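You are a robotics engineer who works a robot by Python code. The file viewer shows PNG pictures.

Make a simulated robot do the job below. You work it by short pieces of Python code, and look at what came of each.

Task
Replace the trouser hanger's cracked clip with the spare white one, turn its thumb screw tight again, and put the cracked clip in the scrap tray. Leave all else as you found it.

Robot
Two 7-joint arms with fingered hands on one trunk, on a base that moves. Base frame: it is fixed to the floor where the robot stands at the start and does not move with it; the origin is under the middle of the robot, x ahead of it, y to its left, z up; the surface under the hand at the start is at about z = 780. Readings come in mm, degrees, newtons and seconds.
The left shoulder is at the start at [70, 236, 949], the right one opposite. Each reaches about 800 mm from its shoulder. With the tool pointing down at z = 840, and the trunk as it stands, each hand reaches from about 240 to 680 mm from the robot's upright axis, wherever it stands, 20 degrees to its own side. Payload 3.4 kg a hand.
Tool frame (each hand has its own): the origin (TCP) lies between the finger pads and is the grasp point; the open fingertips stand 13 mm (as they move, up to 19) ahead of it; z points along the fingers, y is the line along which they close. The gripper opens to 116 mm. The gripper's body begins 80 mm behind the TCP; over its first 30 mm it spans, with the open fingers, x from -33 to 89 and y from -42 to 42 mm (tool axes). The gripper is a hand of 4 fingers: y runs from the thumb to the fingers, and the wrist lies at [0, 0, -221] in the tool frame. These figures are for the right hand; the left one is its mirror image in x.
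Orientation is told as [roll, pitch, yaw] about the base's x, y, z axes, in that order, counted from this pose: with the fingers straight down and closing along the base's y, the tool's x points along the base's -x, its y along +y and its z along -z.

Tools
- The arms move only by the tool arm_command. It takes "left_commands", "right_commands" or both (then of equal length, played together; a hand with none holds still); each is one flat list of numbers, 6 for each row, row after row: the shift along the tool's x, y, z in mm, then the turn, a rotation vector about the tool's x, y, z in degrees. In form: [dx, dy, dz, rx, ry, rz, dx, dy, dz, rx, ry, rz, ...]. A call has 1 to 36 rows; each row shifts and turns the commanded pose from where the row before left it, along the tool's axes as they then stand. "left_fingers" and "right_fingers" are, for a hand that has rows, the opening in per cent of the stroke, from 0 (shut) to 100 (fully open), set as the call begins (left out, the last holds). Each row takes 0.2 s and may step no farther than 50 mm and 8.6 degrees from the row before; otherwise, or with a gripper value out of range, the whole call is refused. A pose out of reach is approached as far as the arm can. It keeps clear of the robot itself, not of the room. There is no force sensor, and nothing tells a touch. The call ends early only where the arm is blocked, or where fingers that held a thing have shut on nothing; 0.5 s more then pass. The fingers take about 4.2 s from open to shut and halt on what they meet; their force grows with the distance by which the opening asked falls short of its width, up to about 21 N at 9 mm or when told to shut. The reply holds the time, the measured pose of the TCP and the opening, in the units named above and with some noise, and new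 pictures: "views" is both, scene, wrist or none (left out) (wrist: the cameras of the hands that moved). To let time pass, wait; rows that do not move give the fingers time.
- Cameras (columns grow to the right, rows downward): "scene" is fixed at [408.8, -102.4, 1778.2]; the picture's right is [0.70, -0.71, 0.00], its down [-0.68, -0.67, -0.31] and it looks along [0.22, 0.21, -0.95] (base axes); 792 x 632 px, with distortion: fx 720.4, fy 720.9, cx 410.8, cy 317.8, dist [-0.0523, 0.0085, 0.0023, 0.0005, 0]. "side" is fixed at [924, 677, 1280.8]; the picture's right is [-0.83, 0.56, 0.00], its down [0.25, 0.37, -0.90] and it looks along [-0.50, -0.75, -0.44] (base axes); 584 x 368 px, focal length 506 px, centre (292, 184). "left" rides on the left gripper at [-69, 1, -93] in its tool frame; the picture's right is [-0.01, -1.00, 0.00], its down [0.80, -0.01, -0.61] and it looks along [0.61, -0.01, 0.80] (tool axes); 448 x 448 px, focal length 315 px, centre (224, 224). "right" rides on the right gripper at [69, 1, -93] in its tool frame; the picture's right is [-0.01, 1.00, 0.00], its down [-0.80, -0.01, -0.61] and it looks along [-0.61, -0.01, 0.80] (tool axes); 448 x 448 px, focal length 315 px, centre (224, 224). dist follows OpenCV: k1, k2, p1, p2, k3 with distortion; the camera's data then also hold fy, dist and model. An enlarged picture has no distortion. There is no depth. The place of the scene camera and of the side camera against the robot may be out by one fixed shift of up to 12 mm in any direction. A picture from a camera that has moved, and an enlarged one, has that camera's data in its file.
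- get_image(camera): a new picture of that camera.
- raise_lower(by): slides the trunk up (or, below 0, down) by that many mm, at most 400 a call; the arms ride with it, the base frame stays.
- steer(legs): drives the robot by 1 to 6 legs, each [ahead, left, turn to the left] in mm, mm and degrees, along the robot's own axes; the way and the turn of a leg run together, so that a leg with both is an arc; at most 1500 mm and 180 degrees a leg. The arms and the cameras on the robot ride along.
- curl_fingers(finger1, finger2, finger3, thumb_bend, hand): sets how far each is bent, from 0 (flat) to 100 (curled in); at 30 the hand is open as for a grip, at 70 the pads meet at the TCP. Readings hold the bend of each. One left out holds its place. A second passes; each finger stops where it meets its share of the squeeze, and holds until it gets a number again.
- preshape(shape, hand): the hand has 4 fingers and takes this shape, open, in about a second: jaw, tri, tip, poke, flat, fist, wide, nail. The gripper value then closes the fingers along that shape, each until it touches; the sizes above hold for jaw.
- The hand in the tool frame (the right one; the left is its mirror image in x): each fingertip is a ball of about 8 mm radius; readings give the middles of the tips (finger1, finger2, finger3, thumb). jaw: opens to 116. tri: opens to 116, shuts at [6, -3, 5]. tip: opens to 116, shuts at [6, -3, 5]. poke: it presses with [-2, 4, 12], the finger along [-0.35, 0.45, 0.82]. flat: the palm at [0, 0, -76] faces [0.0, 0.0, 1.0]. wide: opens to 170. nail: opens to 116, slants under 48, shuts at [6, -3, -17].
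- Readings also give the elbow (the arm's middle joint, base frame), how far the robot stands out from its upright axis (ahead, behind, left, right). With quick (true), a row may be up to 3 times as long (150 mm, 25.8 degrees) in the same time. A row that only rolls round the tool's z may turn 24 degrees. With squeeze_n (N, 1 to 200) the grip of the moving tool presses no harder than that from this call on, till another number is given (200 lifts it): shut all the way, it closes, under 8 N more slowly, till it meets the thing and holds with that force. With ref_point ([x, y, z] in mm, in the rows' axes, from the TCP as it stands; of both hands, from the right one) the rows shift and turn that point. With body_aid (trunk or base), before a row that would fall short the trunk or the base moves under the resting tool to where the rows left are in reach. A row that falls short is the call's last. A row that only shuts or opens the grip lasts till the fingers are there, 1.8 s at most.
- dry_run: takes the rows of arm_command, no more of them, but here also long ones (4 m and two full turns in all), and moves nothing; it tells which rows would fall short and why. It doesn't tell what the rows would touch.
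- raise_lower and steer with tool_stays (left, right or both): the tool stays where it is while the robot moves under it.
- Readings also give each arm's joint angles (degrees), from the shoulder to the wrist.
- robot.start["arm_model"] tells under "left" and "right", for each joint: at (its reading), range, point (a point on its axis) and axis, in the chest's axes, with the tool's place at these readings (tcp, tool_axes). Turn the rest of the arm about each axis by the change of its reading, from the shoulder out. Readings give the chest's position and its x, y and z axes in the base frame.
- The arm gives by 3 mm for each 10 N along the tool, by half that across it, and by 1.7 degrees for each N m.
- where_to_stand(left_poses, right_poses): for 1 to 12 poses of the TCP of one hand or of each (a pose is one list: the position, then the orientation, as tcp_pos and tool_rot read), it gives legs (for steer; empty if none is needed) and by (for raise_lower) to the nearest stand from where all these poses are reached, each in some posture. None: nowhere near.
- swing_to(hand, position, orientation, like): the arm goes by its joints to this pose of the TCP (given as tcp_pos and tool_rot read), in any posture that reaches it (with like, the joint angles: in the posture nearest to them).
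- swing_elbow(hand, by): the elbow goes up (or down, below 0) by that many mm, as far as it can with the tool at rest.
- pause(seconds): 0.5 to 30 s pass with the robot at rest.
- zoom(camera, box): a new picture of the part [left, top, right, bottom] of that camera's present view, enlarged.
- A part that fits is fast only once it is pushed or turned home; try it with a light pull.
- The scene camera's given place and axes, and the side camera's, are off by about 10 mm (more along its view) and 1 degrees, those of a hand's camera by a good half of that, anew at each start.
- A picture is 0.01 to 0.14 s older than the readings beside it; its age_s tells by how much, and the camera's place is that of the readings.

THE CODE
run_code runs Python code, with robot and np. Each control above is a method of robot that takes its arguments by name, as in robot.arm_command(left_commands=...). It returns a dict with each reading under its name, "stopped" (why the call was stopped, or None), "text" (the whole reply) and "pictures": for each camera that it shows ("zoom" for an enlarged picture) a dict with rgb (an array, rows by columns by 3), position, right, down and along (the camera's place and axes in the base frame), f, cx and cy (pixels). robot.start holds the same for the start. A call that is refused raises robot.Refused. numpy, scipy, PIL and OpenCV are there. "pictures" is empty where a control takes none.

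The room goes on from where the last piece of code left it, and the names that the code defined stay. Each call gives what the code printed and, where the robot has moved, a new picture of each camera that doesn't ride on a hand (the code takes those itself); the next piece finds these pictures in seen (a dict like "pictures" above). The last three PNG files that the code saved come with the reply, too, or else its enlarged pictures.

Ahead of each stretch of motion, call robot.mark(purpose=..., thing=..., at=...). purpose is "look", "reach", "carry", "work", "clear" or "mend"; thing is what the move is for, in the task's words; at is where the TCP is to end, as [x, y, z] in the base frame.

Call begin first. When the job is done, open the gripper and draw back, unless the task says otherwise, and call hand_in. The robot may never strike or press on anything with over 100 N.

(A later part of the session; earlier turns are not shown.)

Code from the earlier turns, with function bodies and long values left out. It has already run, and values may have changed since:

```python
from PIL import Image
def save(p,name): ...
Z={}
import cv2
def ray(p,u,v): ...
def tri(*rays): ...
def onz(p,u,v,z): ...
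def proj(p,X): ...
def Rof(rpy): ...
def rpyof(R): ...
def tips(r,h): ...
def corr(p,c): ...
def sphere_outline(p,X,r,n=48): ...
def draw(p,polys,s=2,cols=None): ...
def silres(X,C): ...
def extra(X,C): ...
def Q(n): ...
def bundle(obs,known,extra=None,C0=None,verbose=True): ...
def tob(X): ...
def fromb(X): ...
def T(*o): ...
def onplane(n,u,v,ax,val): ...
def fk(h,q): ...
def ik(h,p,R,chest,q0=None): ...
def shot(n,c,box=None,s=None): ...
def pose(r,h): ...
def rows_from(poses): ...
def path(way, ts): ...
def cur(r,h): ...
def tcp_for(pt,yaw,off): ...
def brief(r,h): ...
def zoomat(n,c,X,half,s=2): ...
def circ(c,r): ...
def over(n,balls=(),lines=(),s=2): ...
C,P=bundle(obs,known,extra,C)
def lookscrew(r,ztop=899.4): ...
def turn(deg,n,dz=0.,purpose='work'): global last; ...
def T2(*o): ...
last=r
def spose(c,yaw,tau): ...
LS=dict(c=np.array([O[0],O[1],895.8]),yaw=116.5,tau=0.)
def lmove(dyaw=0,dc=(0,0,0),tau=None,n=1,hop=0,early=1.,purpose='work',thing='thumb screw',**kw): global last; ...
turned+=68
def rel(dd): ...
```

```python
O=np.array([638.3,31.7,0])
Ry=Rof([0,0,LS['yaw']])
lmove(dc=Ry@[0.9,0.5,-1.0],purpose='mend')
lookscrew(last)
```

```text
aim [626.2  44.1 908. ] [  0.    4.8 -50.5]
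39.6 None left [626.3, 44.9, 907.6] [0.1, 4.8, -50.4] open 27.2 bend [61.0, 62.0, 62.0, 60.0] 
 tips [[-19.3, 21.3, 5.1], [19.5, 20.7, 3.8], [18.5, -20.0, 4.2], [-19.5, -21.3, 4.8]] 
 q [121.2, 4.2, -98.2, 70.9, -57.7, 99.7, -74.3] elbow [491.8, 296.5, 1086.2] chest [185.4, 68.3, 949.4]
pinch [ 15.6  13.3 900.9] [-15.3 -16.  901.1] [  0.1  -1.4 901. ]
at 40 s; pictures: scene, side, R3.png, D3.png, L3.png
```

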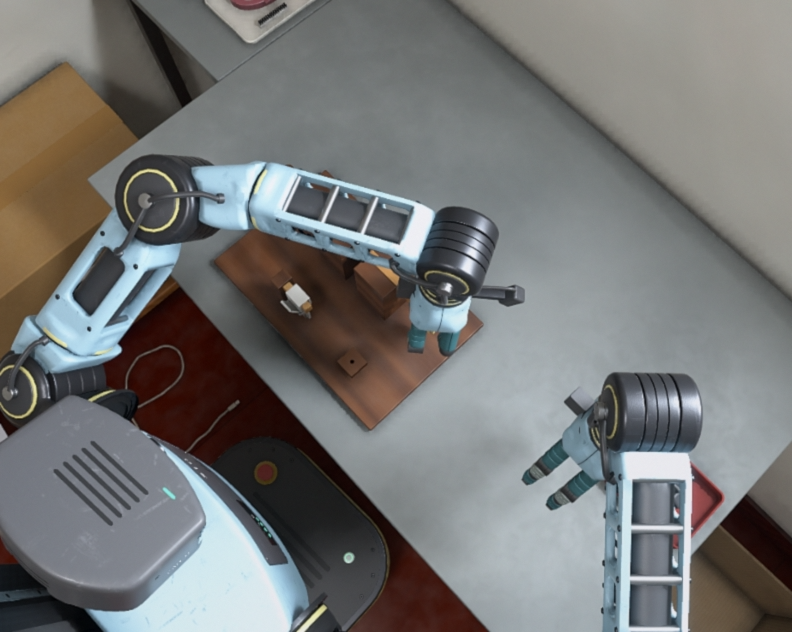

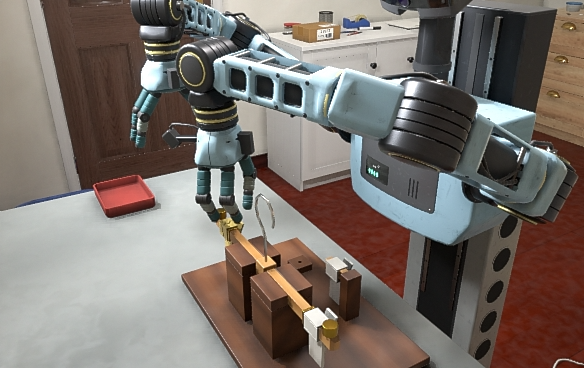

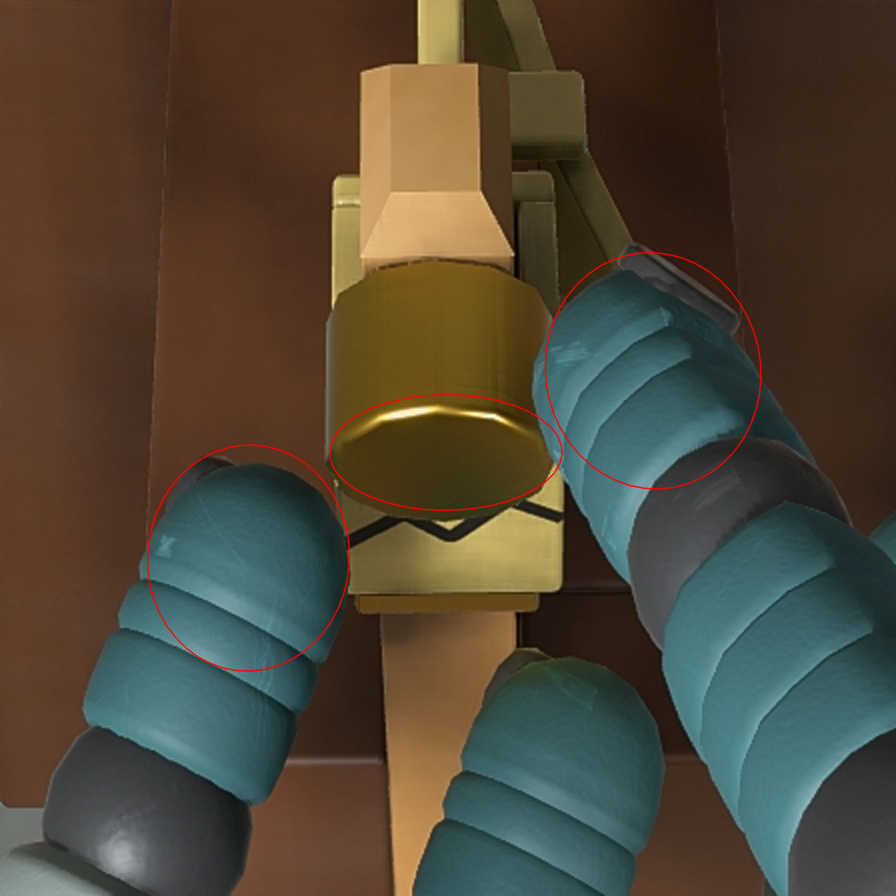

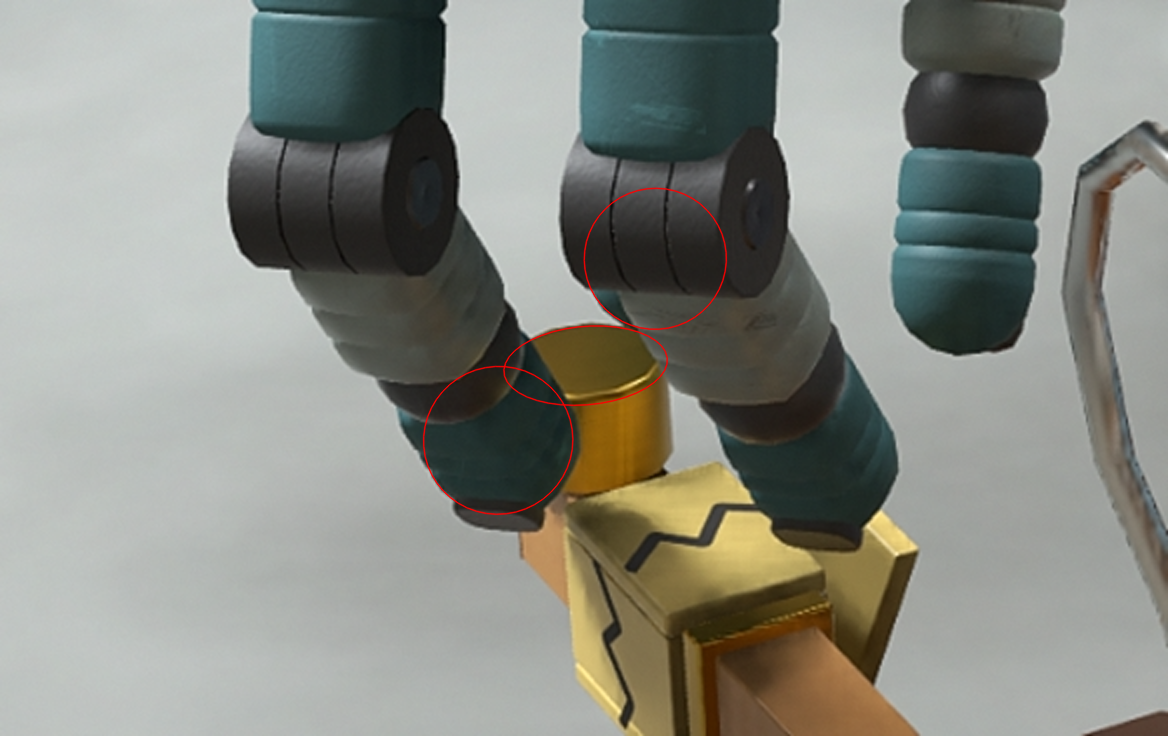

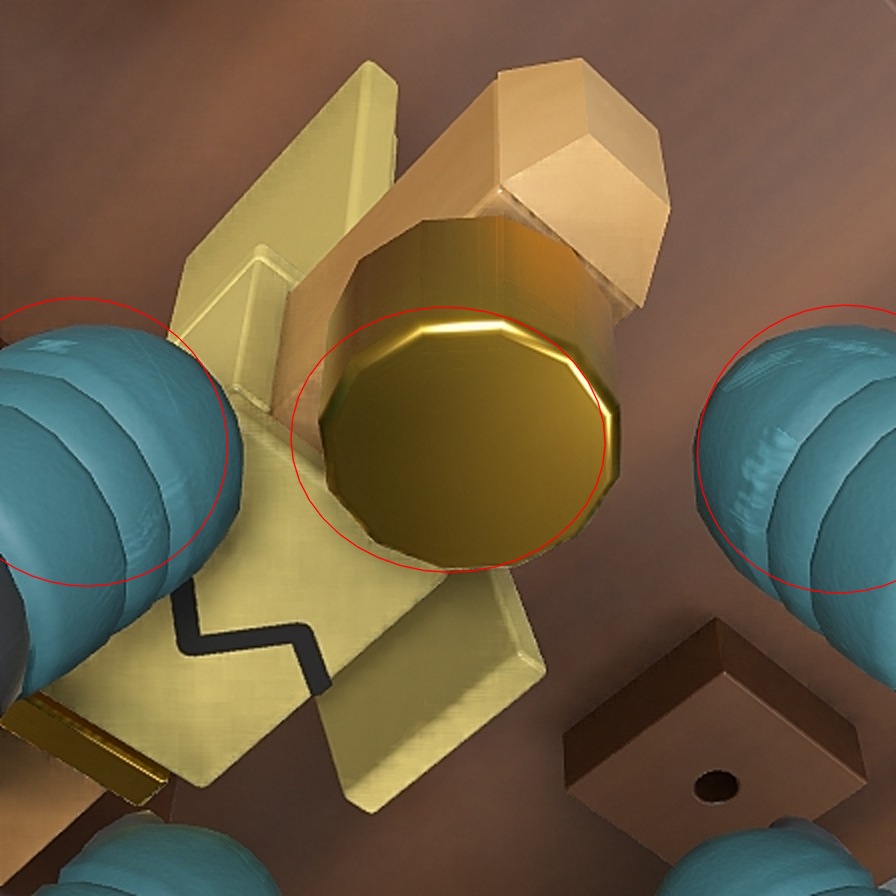

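```python
lmove(dc=(0,0,-.8),purpose='reach')
lmove(left_fingers=0)
lookscrew(last)
```

```text
aim [626.2  44.1 907.2] [  0.    4.8 -50.5]
39.9 None left [626.6, 45.0, 907.6] [0.1, 4.8, -50.4] open 27.2 bend [61.0, 62.0, 62.0, 60.0] 
 tips [[-19.3, 21.3, 5.1], [19.5, 20.7, 3.8], [18.5, -20.0, 4.2], [-19.5, -21.3, 4.8]] 
 q [121.2, 4.2, -98.2, 70.9, -57.7, 99.7, -74.3] elbow [491.8, 296.5, 1086.2] chest [185.4, 68.3, 949.4]
aim [626.2  44.1 907.2] [  0.    4.8 -50.5]
42.3 None left [626.8, 44.8, 907.5] [0.1, 4.8, -50.4] open 10.7 bend [71.0, 71.0, 72.0, 65.0] 
 tips [[-18.4, 5.6, 1.1], [18.9, 5.2, 3.7], [19.1, -3.6, 3.2], [-18.6, -9.9, 0.9]] 
 q [121.2, 4.2, -98.3, 70.8, -57.8, 99.6, -74.3] elbow [491.8, 296.5, 1086.2] chest [185.3, 68.3, 949.4]
pinch [  4.3   2.9 904.9] [ -6.9  -7.9 905. ] [ -1.3  -2.5 905. ]
at 42 s; pictures: scene, side, R3.png, D3.png, L3.png
```

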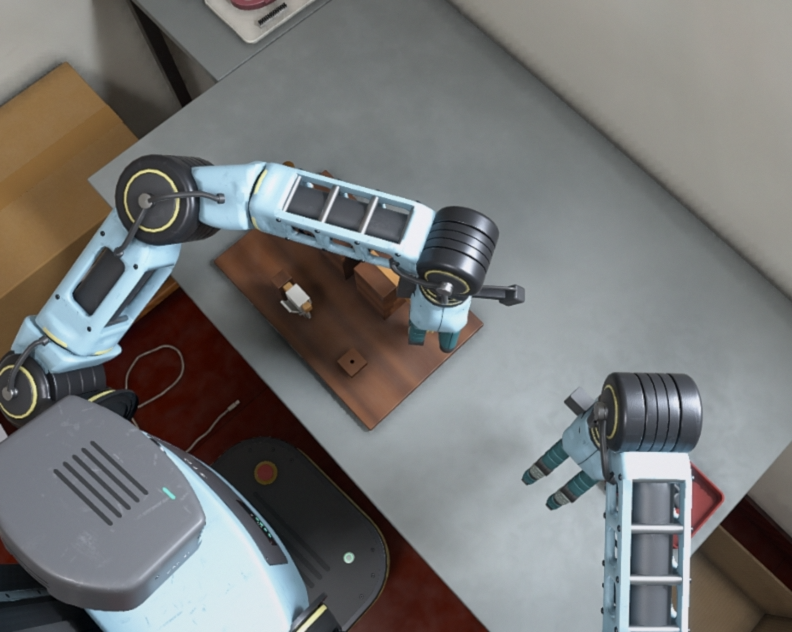

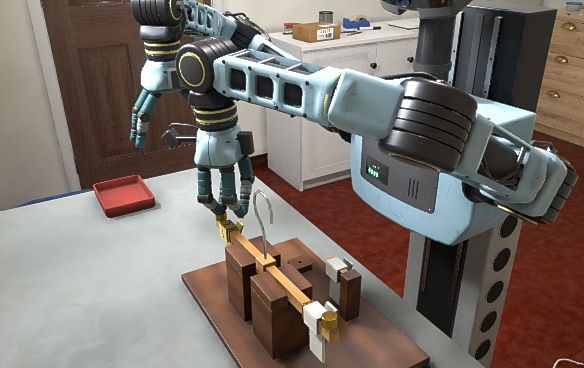

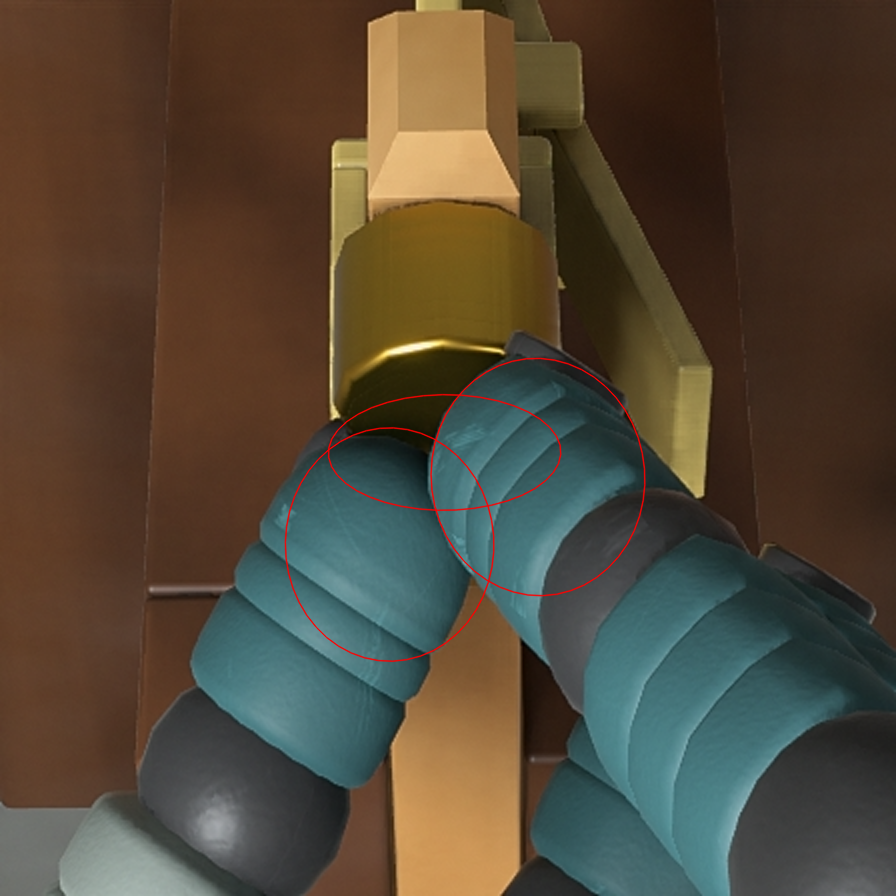

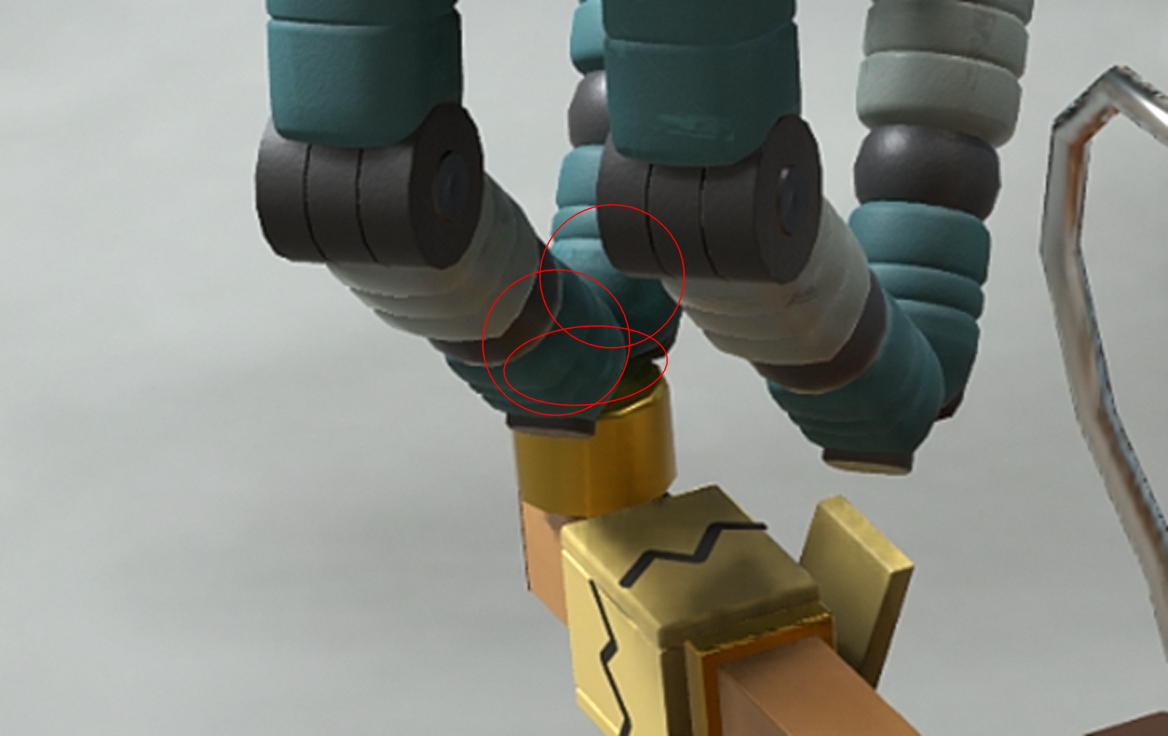

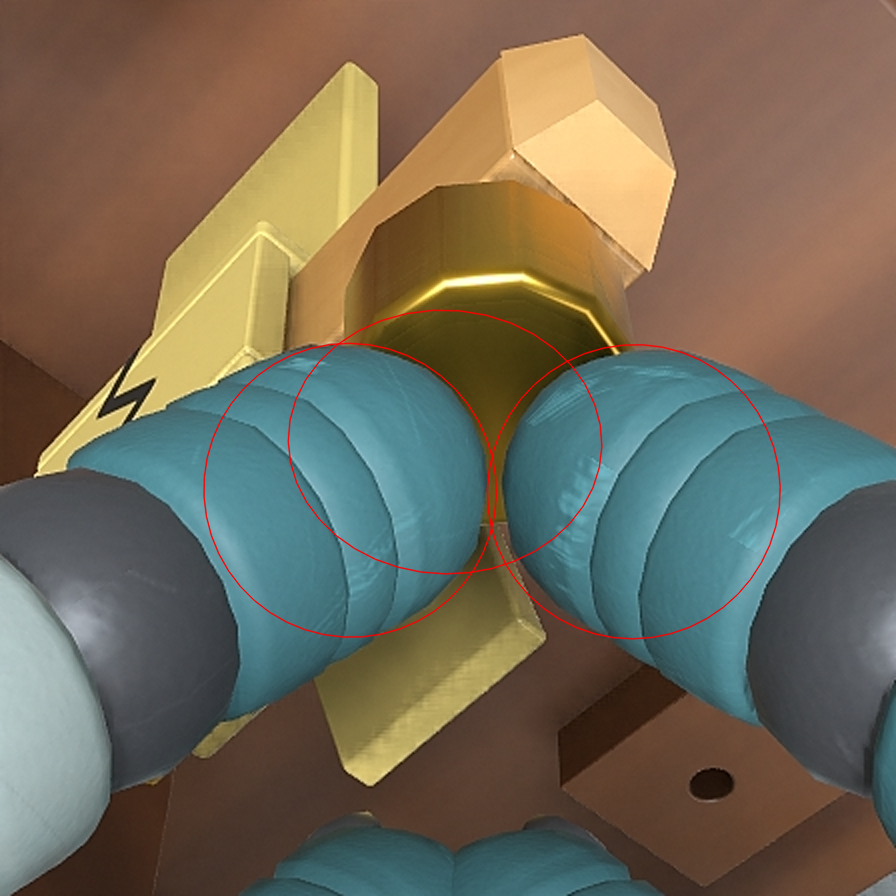

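```python
lmove(left_fingers=23,purpose='mend')
lmove(dyaw=-74,dc=(0,0,-3.2),tau=9,n=5,hop=2,quick=True,purpose='mend')
lookscrew(last)
```

```text
aim [626.2  44.1 907.2] [  0.    4.8 -50.5]
43.6 None left [626.8, 44.8, 907.1] [0.1, 4.8, -50.4] open 26.7 bend [60.0, 61.0, 61.0, 61.0] 
 tips [[-18.6, 21.8, 3.9], [19.0, 21.0, 4.3], [18.9, -20.7, 4.1], [-17.7, -22.3, 5.4]] 
 q [121.1, 4.2, -98.3, 70.8, -57.8, 99.6, -74.3] elbow [490.3, 296.3, 1088.9] chest [185.4, 68.3, 949.4]
aim [648.2  44.6 905.3] [   0.     9.  -124.5]
45.2 None left [647.6, 45.7, 905.5] [0.3, 9.2, -124.2] open 26.4 bend [61.0, 61.0, 61.0, 61.0] 
 tips [[-18.6, 21.8, 3.9], [19.0, 21.0, 4.3], [18.9, -20.7, 4.1], [-17.7, -22.3, 5.4]] 
 q [117.5, 3.1, -92.9, 71.8, -71.3, 102.1, -145.8] elbow [498.3, 290.0, 1074.0] chest [185.4, 68.3, 949.3]
pinch [ 18.1 -11.9 898.8] [-19.2  11.6 897.2] [ -0.5  -0.1 898. ]
at 45 s; pictures: scene, side, R3.png, D3.png, L3.png
```

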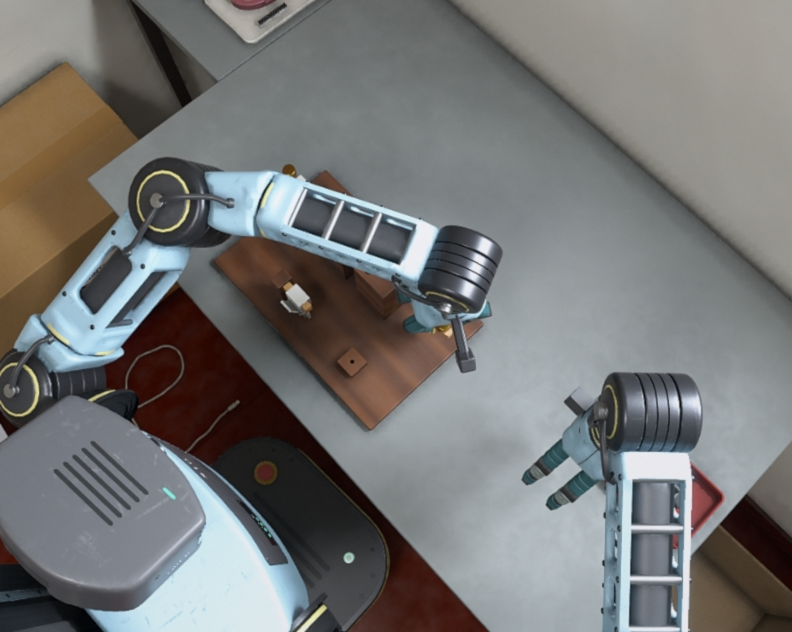

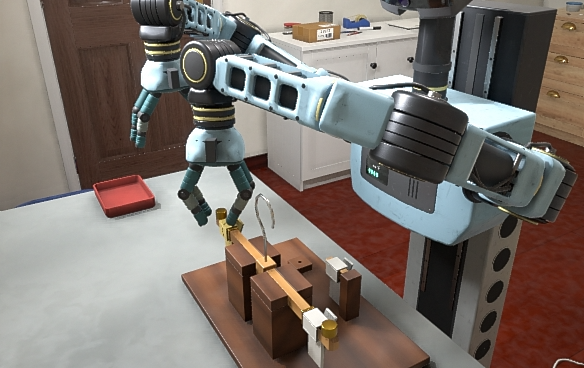

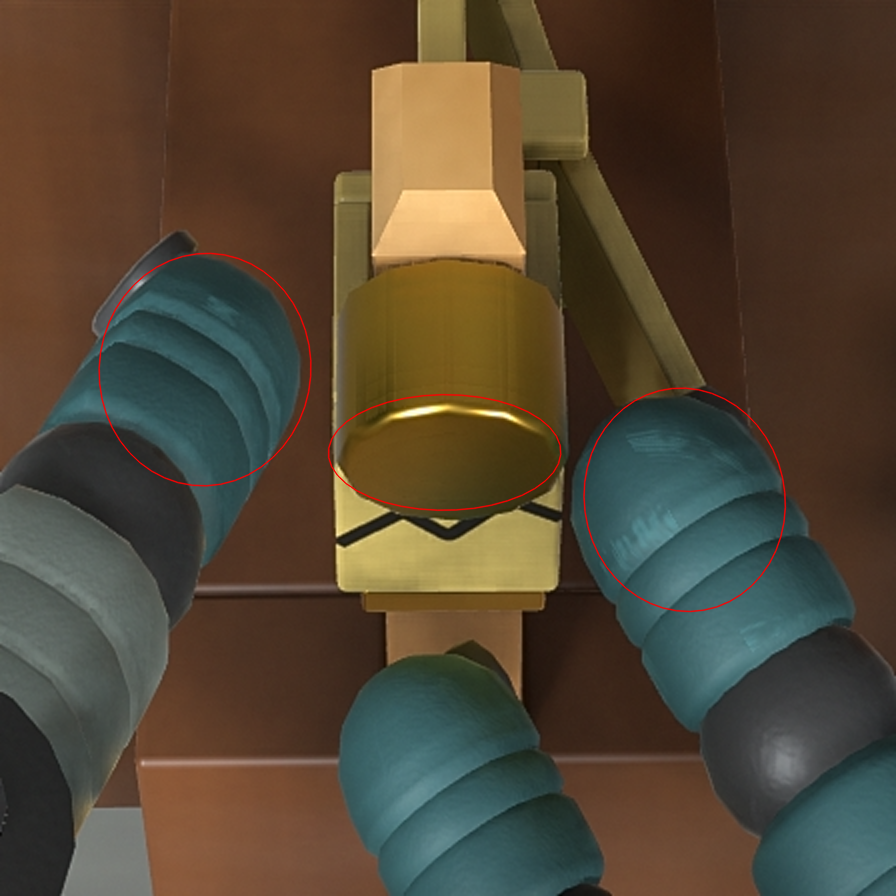

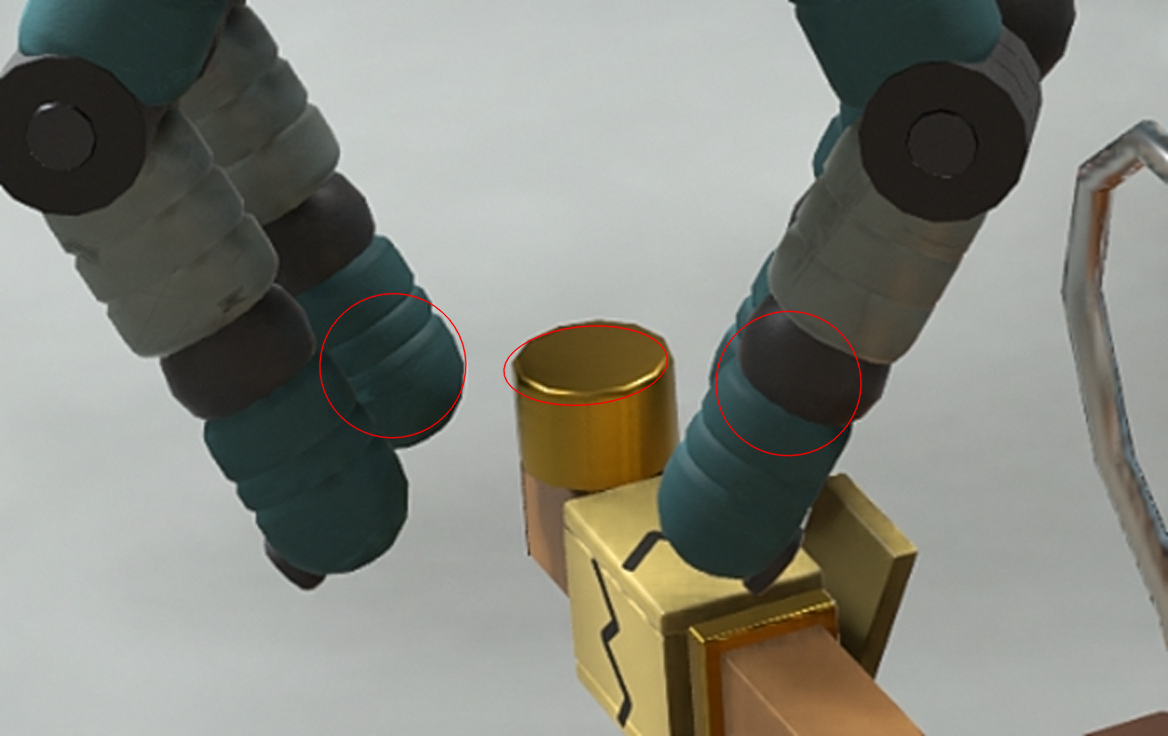

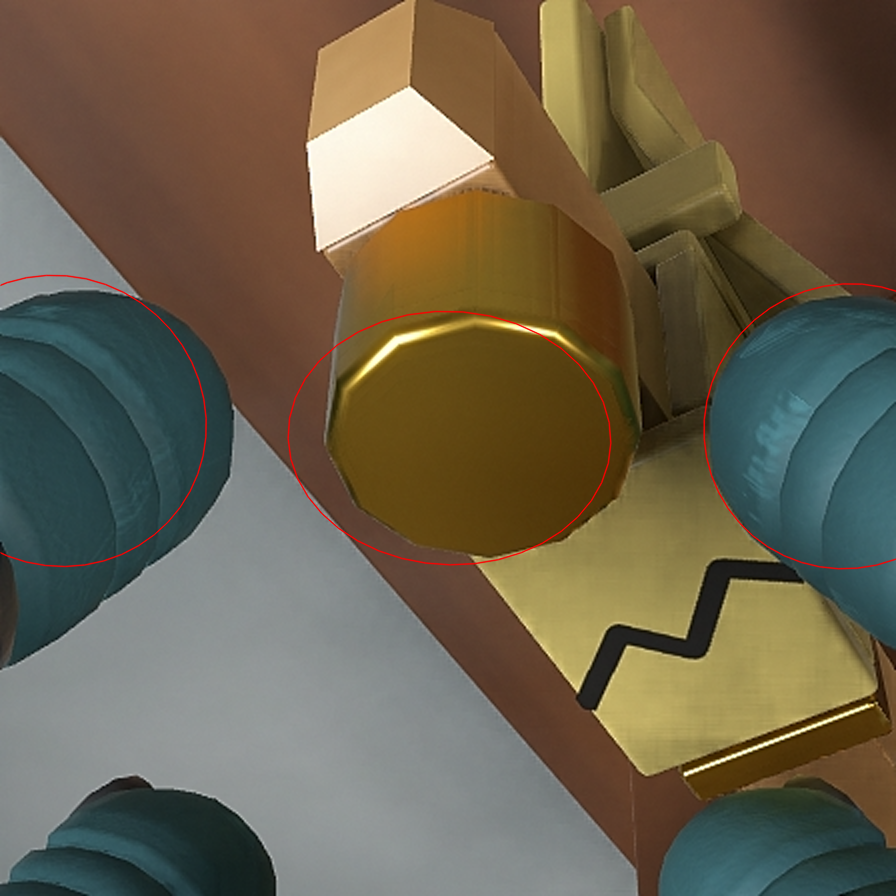

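```python
rel({'D3':[(594,359),(392,375),None],'L3':[(484,432),(88,436),(855,441)],'R3':[(452,462),(194,371),(672,505)]})
Ry=Rof([0,0,LS['yaw']])
lmove(dc=Ry@[-1.2,-0.6,0.5],purpose='reach')
lmove(left_fingers=0)
lmove(dyaw=59.5,dc=(0,0,-.3),n=7);turned+=59.5
lookscrew(last)
```

```text
('D3', 'L3') [636.6  31.6 899.6] [array([ 1.7, 22.3,  1.3])]
('D3', 'R3') [637.6  32.  900. ] [array([ 0.8, 22.4,  1.6])]
('L3', 'R3') [637.1  32.6 899.2] [array([ 1.7, 22.4,  1.8]), array([  2. , -21.6,   2.6])]
('D3', 'L3', 'R3') [637.   31.9 899.7] [array([ 1.4, 22.3,  1.5])]
aim [647.   44.  904.8] [   0.     9.  -124.5]
45.8 None left [647.8, 45.0, 904.9] [0.2, 9.1, -124.2] open 26.4 bend [61.0, 61.0, 61.0, 61.0] 
 tips [[-18.6, 21.8, 3.9], [19.0, 21.0, 4.3], [18.9, -20.7, 4.1], [-17.7, -22.3, 5.4]] 
 q [117.4, 3.0, -92.9, 71.8, -71.2, 102.1, -145.6] elbow [498.3, 290.0, 1074.0] chest [185.4, 68.2, 949.3]
aim [647.   44.  904.8] [   0.     9.  -124.5]
48.2 None left [647.9, 45.0, 904.8] [0.0, 9.1, -124.2] open 9.8 bend [66.0, 71.0, 72.0, 65.0] 
 tips [[-19.0, 13.6, 3.8], [18.7, 5.2, 3.7], [18.9, -2.2, 4.1], [-19.4, -12.2, 2.9]] 
 q [117.4, 3.0, -92.9, 71.9, -71.2, 102.1, -145.6] elbow [498.3, 290.0, 1074.0] chest [185.4, 68.3, 949.3]
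aim [629.2  45.5 904.5] [  0.   9. -65.]
50.1 None left [629.7, 48.1, 904.2] [0.2, 9.2, -64.8] open 9.7 bend [66.0, 71.0, 72.0, 65.0] 
 tips [[-19.0, 13.6, 3.8], [18.7, 5.2, 3.7], [18.9, -2.2, 4.1], [-19.4, -12.2, 2.9]] 
 q [120.4, 0.5, -98.9, 66.3, -59.2, 103.9, -89.9] elbow [489.8, 276.2, 1084.3] chest [185.4, 68.0, 949.5]
pinch [ 11.1   6.5 897.5] [-11.3  -6.4 898.2] [ -0.1   0.  897.8]
at 50 s; pictures: scene, side, R3.png, D3.png, L3.png
```

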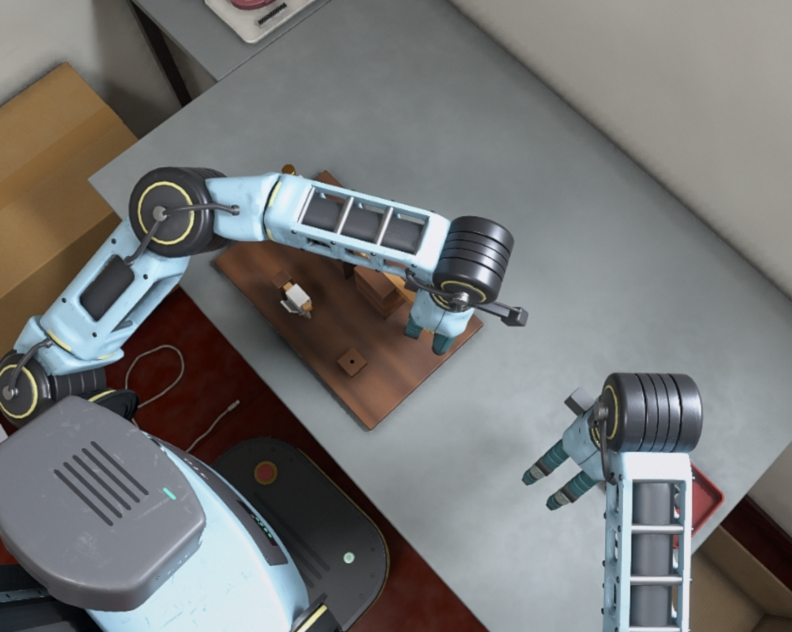

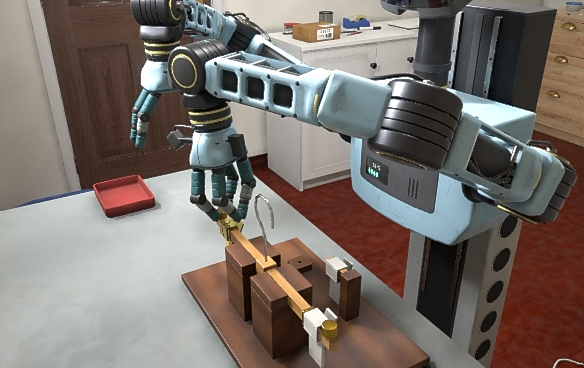

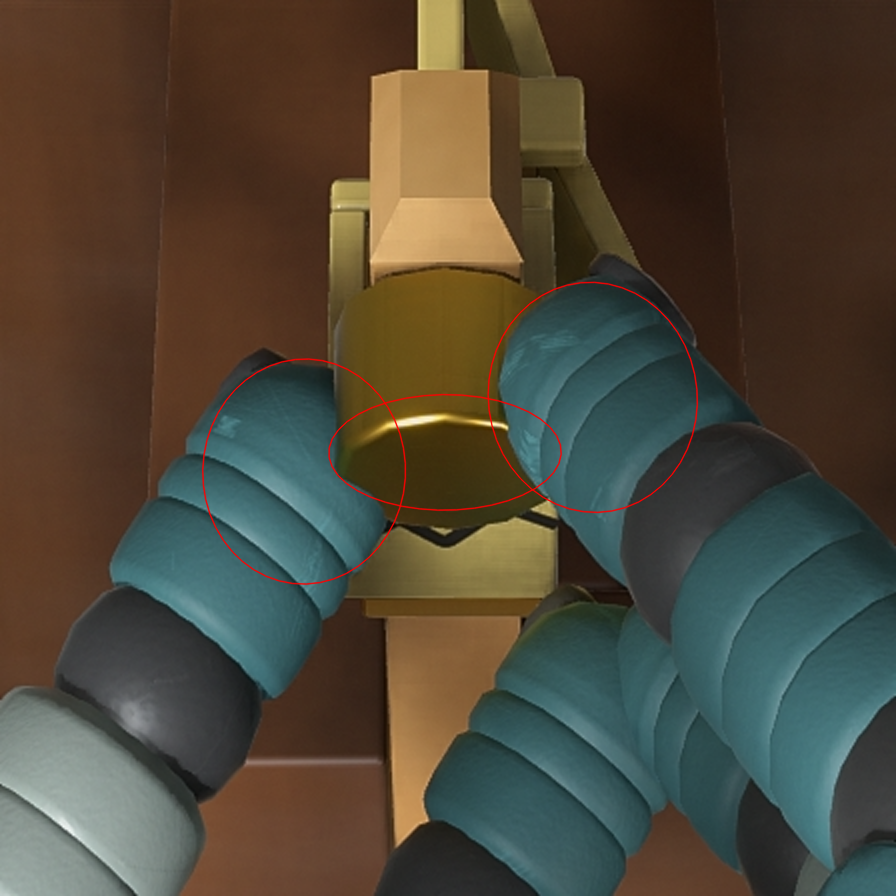

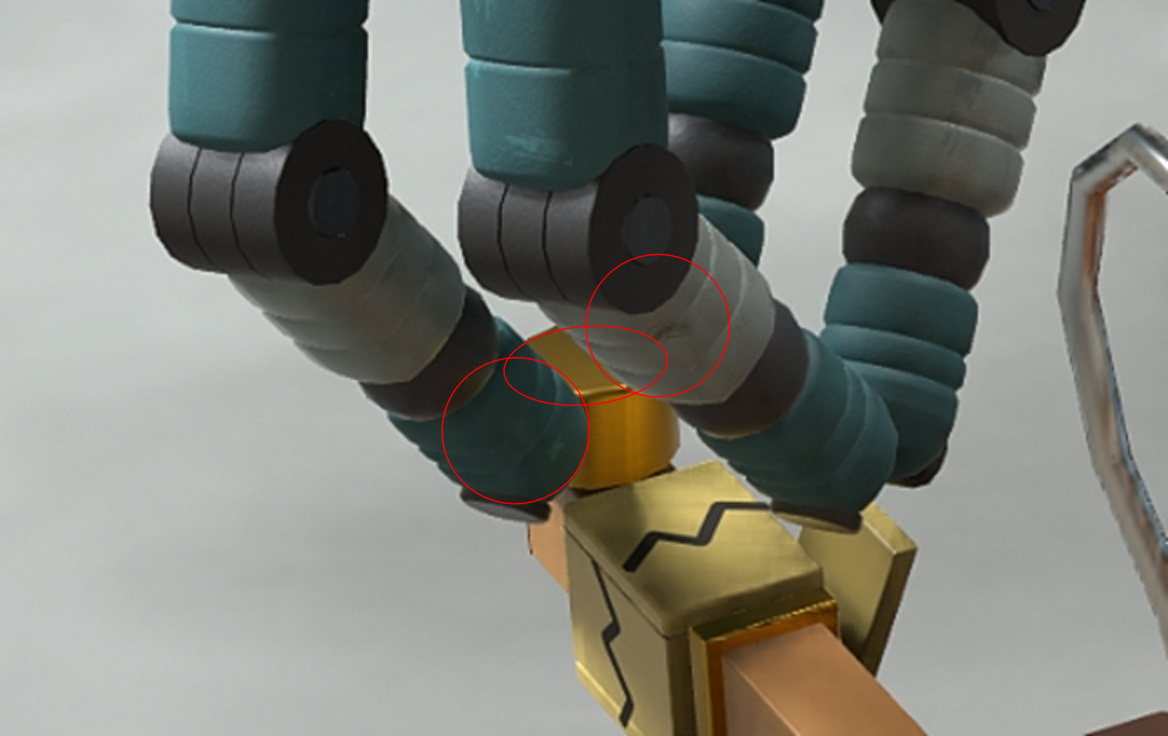

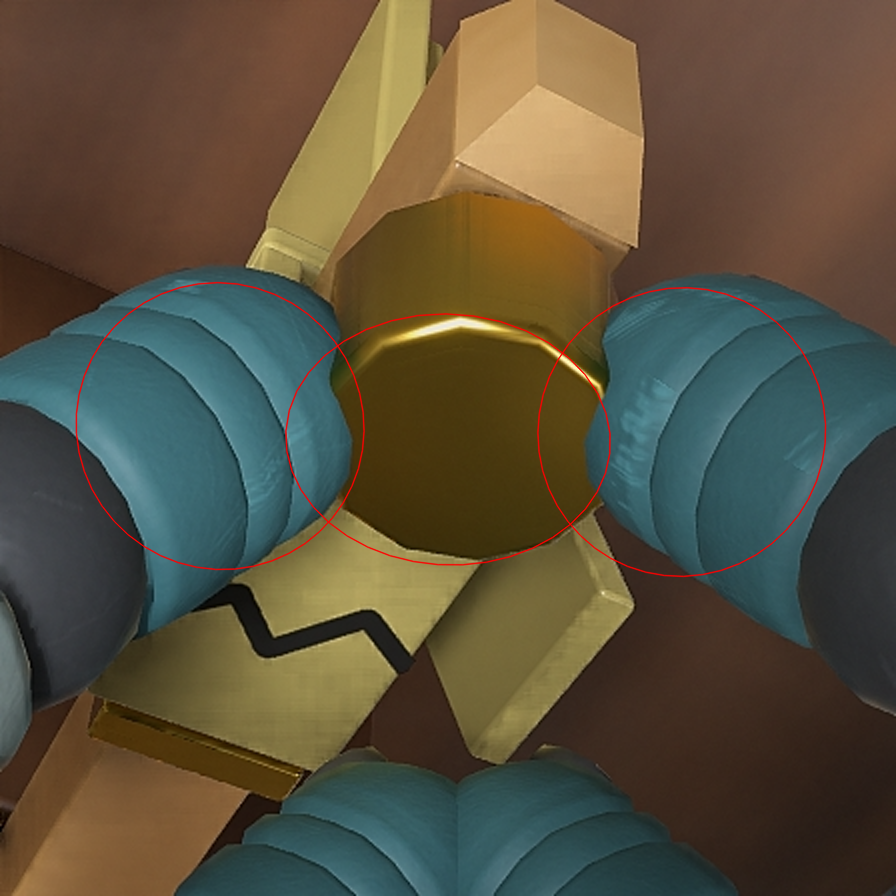

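```python
LOG=[]
def snap(tag):
    X=[O[0],O[1],899.4]
    shot('R3','right',RBOX);shot('D3','side',DBOX);shot('L3','left',LBOX)
    LOG.append((tag,turned,Z['R3'],Z['D3'],Z['L3']))
def boxof(c,X,half):
    shot('_',c);u,v=proj(Q('_'),X);H,W=Z['_']['rgb'].shape[:2];hw=half*W/H;return [u-hw,v-half,u+hw,v+half]
RBOX=boxof('right',[O[0],O[1],897],38);DBOX=boxof('side',[O[0],O[1],897],26);LBOX=boxof('left',[O[0],O[1],899.4],75)
def montage(k,name='m.png'):
    rowsim=[]
    for tag,t,a,b,c in LOG[-k:]:
        bb=np.zeros((448,584,3),np.uint8);bb[:368]=b['rgb']
        im=np.hstack([a['rgb'],bb,c['rgb']]).copy();cv2.putText(im,f'{tag} {t:.0f}',(470,420),0,1,(255,255,255),2);rowsim.append(im)
    Image.fromarray(np.vstack(rowsim)).save(name)
def stroke(y0,y1,rise=0.):
    global turned
    lmove(left_fingers=23,purpose='reach')
    lmove(dyaw=y0-LS['yaw'],dc=(0,0,.3+rise),n=4,hop=1.,quick=True,purpose='reach');snap('open')
    lmove(left_fingers=0)
    lmove(dyaw=y1-y0,dc=(0,0,-.3),n=int(np.ceil(abs(y1-y0)/8.5)));turned+=y1-y0;snap('end')
stroke(-126,-62);stroke(-126,-62,.1)
montage(4)
```

```text
aim [629.2  45.5 904.5] [  0.   9. -65.]
51.3 None left [629.9, 48.3, 904.4] [0.2, 9.1, -64.8] open 26.2 bend [61.0, 61.0, 61.0, 61.0] 
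 tips [[-18.9, 21.9, 4.3], [19.2, 21.0, 5.8], [19.3, -21.0, 5.7], [-18.9, -21.3, 5.4]] 
 q [120.4, 0.4, -98.9, 66.3, -59.2, 103.9, -90.0] elbow [489.8, 276.2, 1084.3] chest [185.4, 68.2, 949.6]
aim [647.4  43.7 904.8] [   0.    9. -126.]
52.6 None left [648.6, 47.1, 904.4] [-0.1, 9.2, -125.8] open 26.0 bend [61.0, 61.0, 61.0, 61.0] 
 tips [[-19.1, 21.7, 3.9], [19.2, 21.0, 5.8], [19.3, -21.0, 5.7], [-18.9, -21.3, 5.4]] 
 q [118.0, 2.9, -94.0, 71.7, -70.4, 101.5, -147.5] elbow [496.6, 291.5, 1079.0] chest [184.0, 68.4, 950.5]
aim [647.4  43.7 904.8] [   0.    9. -126.]
54.3 None left [648.6, 47.3, 904.4] [-0.1, 9.3, -125.5] open 8.2 bend [66.0, 71.0, 72.0, 65.0] 
 tips [[-18.6, 14.1, 3.3], [19.1, 5.7, 3.8], [18.4, -3.6, 3.6], [-19.4, -13.0, 2.8]] 
 q [118.1, 2.9, -94.0, 71.7, -70.4, 101.5, -147.3] elbow [496.6, 291.5, 1079.0] chest [183.9, 68.5, 950.5]
aim [628.4  45.  904.5] [ -0.   9. -62.]
56.5 None left [627.7, 46.7, 904.1] [0.4, 9.0, -61.7] open 8.3 bend [66.0, 71.0, 72.0, 65.0] 
 tips [[-18.6, 14.1, 3.3], [19.1, 5.7, 3.8], [18.4, -3.6, 3.6], [-19.4, -13.0, 2.8]] 
 q [120.6, 0.5, -99.0, 66.4, -58.5, 103.7, -86.8] elbow [493.8, 280.4, 1085.5] chest [185.1, 68.8, 947.7]
aim [628.4  45.  904.5] [ -0.   9. -62.]
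57.6 None left [628.0, 46.4, 904.6] [0.4, 8.9, -61.8] open 27.3 bend [60.0, 62.0, 61.0, 60.0] 
 tips [[-18.4, 21.1, 5.1], [18.7, 20.6, 4.4], [18.8, -20.0, 5.2], [-19.0, -22.2, 3.9]] 
 q [120.7, 0.4, -99.0, 66.2, -58.5, 103.7, -87.0] elbow [490.5, 279.0, 1083.9] chest [185.2, 68.9, 947.8]
aim [647.4  43.7 904.9] [   0.    9. -126.]
58.9 None left [646.9, 44.6, 904.9] [0.0, 9.0, -125.9] open 27.3 bend [61.0, 61.0, 61.0, 60.0] 
 tips [[-19.2, 21.9, 5.0], [19.3, 21.0, 4.6], [19.6, -20.7, 5.3], [-18.4, -21.1, 3.9]] 
 q [118.1, 2.9, -93.7, 71.8, -70.4, 101.4, -147.4] elbow [492.7, 289.6, 1076.5] chest [185.7, 68.6, 949.7]
aim [647.4  43.7 904.9] [   0.    9. -126.]
60.7 None left [647.0, 44.4, 904.6] [0.1, 9.1, -125.8] open 10.8 bend [67.0, 71.0, 72.0, 64.0] 
 tips [[-18.7, 13.1, 4.0], [19.0, 6.1, 3.1], [19.4, -3.6, 4.1], [-19.3, -14.2, 3.5]] 
 q [118.1, 2.9, -93.7, 71.8, -70.4, 101.4, -147.3] elbow [492.7, 289.6, 1076.5] chest [185.8, 68.5, 949.7]
aim [628.4  45.  904.6] [ -0.   9. -62.]
62.8 None left [629.6, 46.3, 903.9] [0.1, 9.2, -61.8] open 10.7 bend [67.0, 71.0, 72.0, 64.0] 
 tips [[-18.7, 13.1, 4.0], [19.0, 6.1, 3.1], [19.4, -3.6, 4.1], [-18.3, -14.2, 3.4]] 
 q [120.3, 0.1, -98.9, 65.7, -58.6, 104.0, -87.1] elbow [490.4, 277.1, 1083.2] chest [185.7, 68.6, 949.7]
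at 63 s; pictures: scene, side, m.png
```

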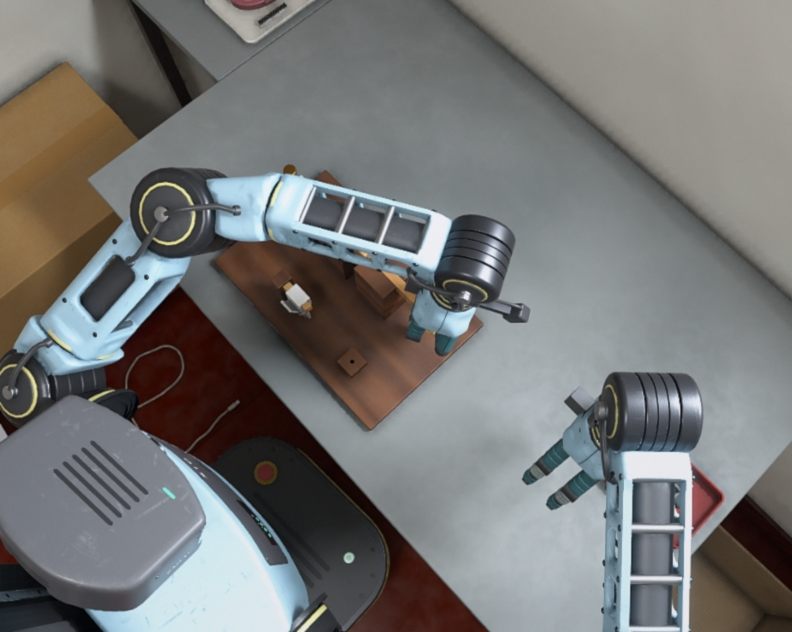

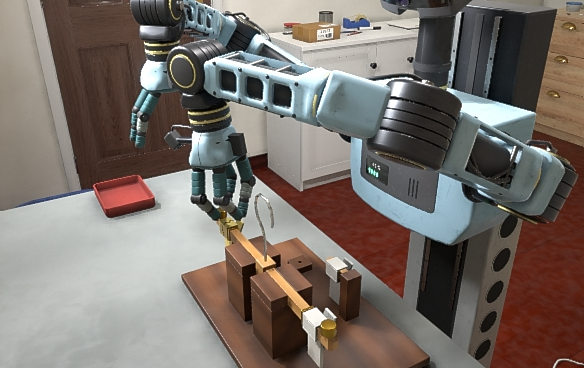

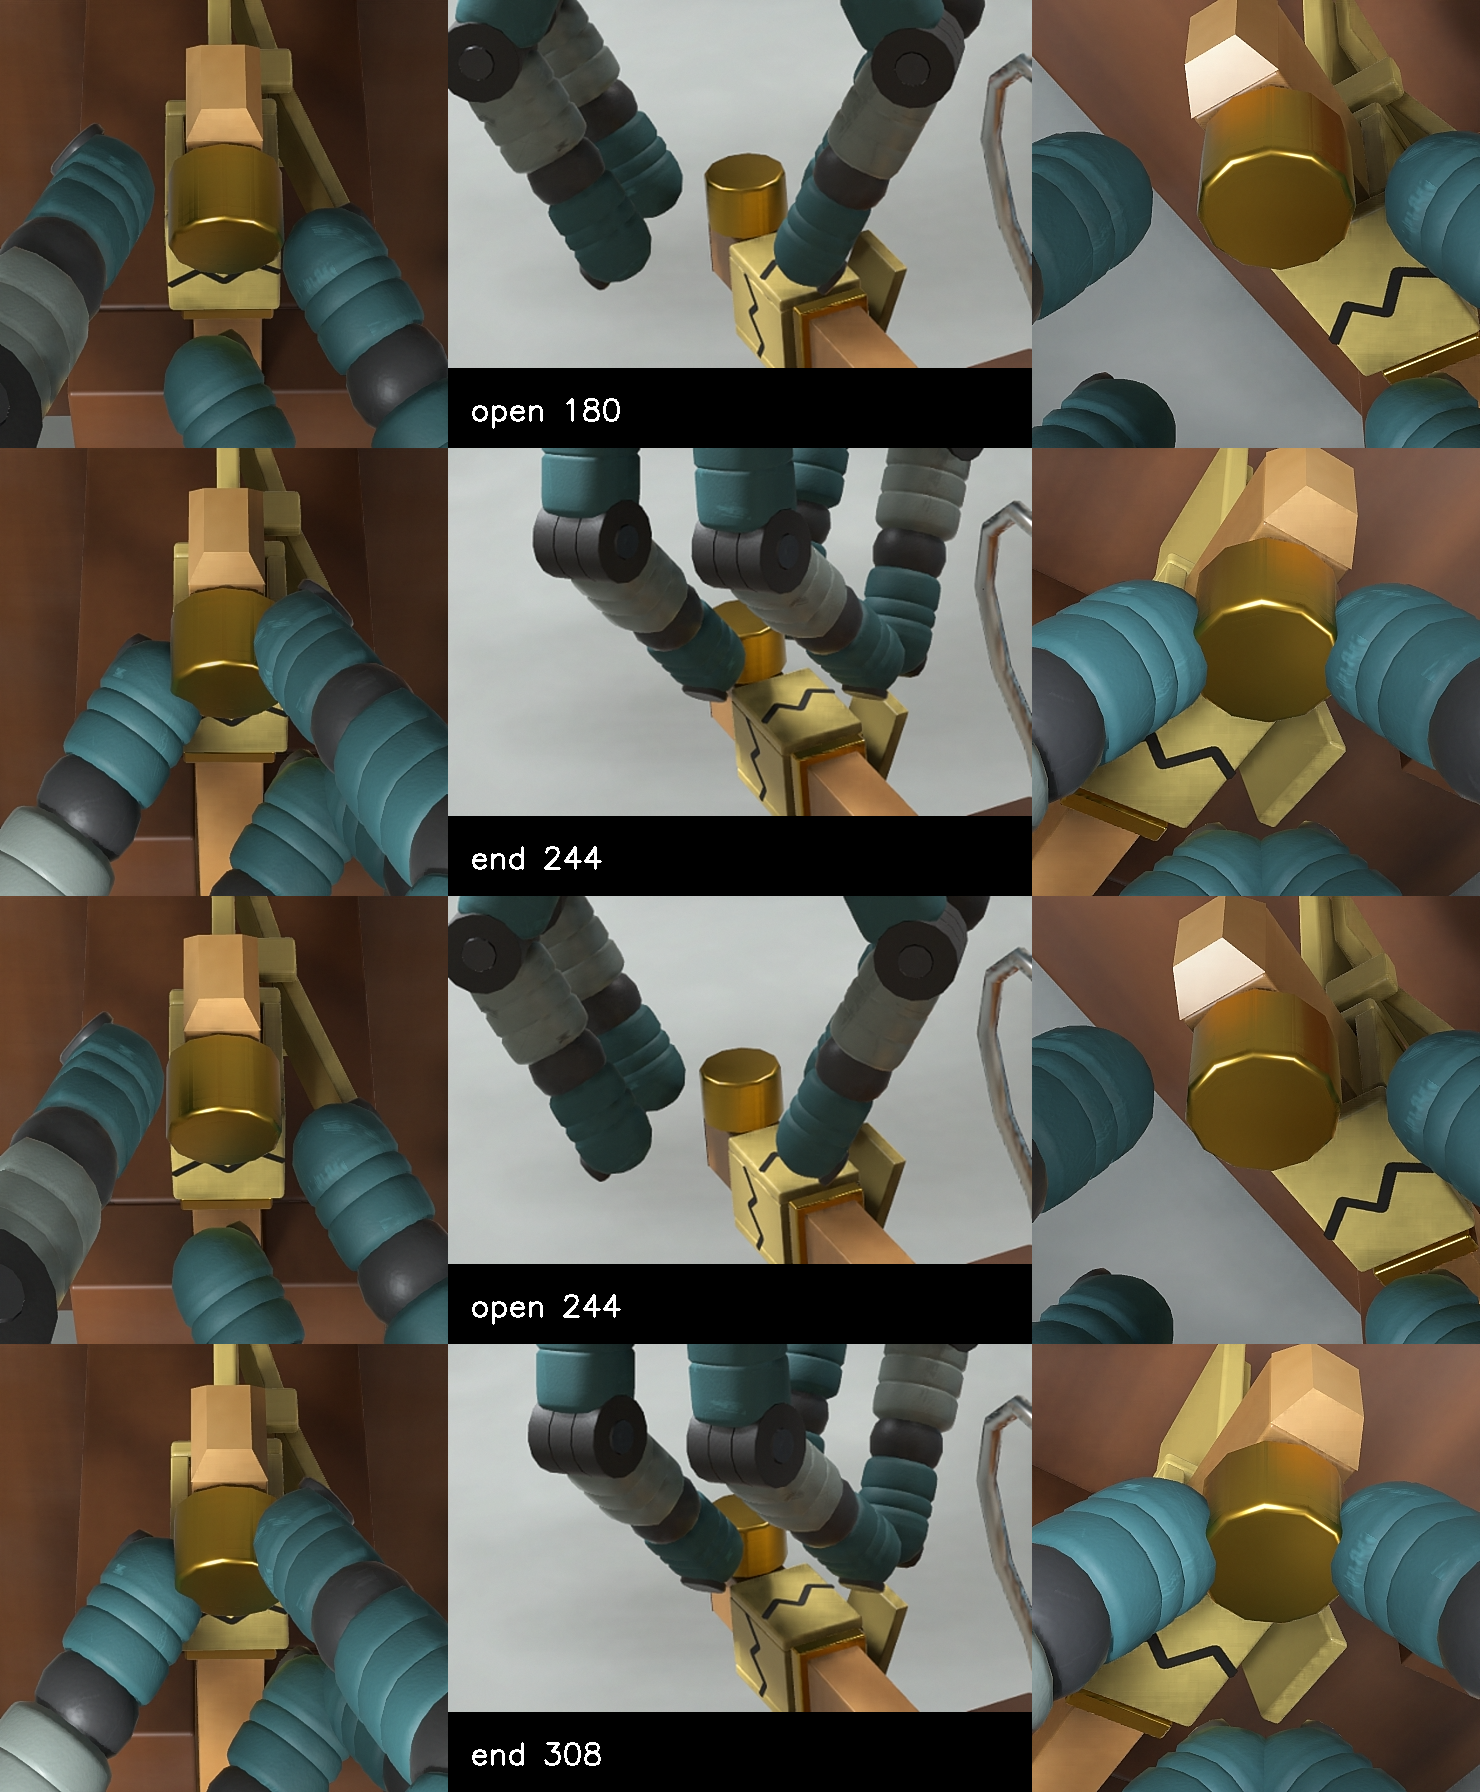

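```python
def gapcrop(p,tag):
    u,v=proj(corr(p,C['right']),[O[0],O[1]-9,887.4]);u,v=int(u),int(v)
    im=cv2.resize(p['rgb'][v-45:v+150,u-75:u+75],None,fx=3,fy=3,interpolation=cv2.INTER_CUBIC).copy();cv2.putText(im,tag,(5,30),0,.9,(255,255,255),2);return im
ims=[gapcrop(Z['R_tight'],'tight')]+[gapcrop(l[2],f'{l[0]} {l[1]:.0f}') for l in LOG[-4:]]
ims.append(np.zeros_like(ims[0]))
Image.fromarray(np.vstack([np.hstack(ims[:3]),np.hstack(ims[3:])])).save('gap.png')
```

```text
at 63 s; pictures: gap.png
```

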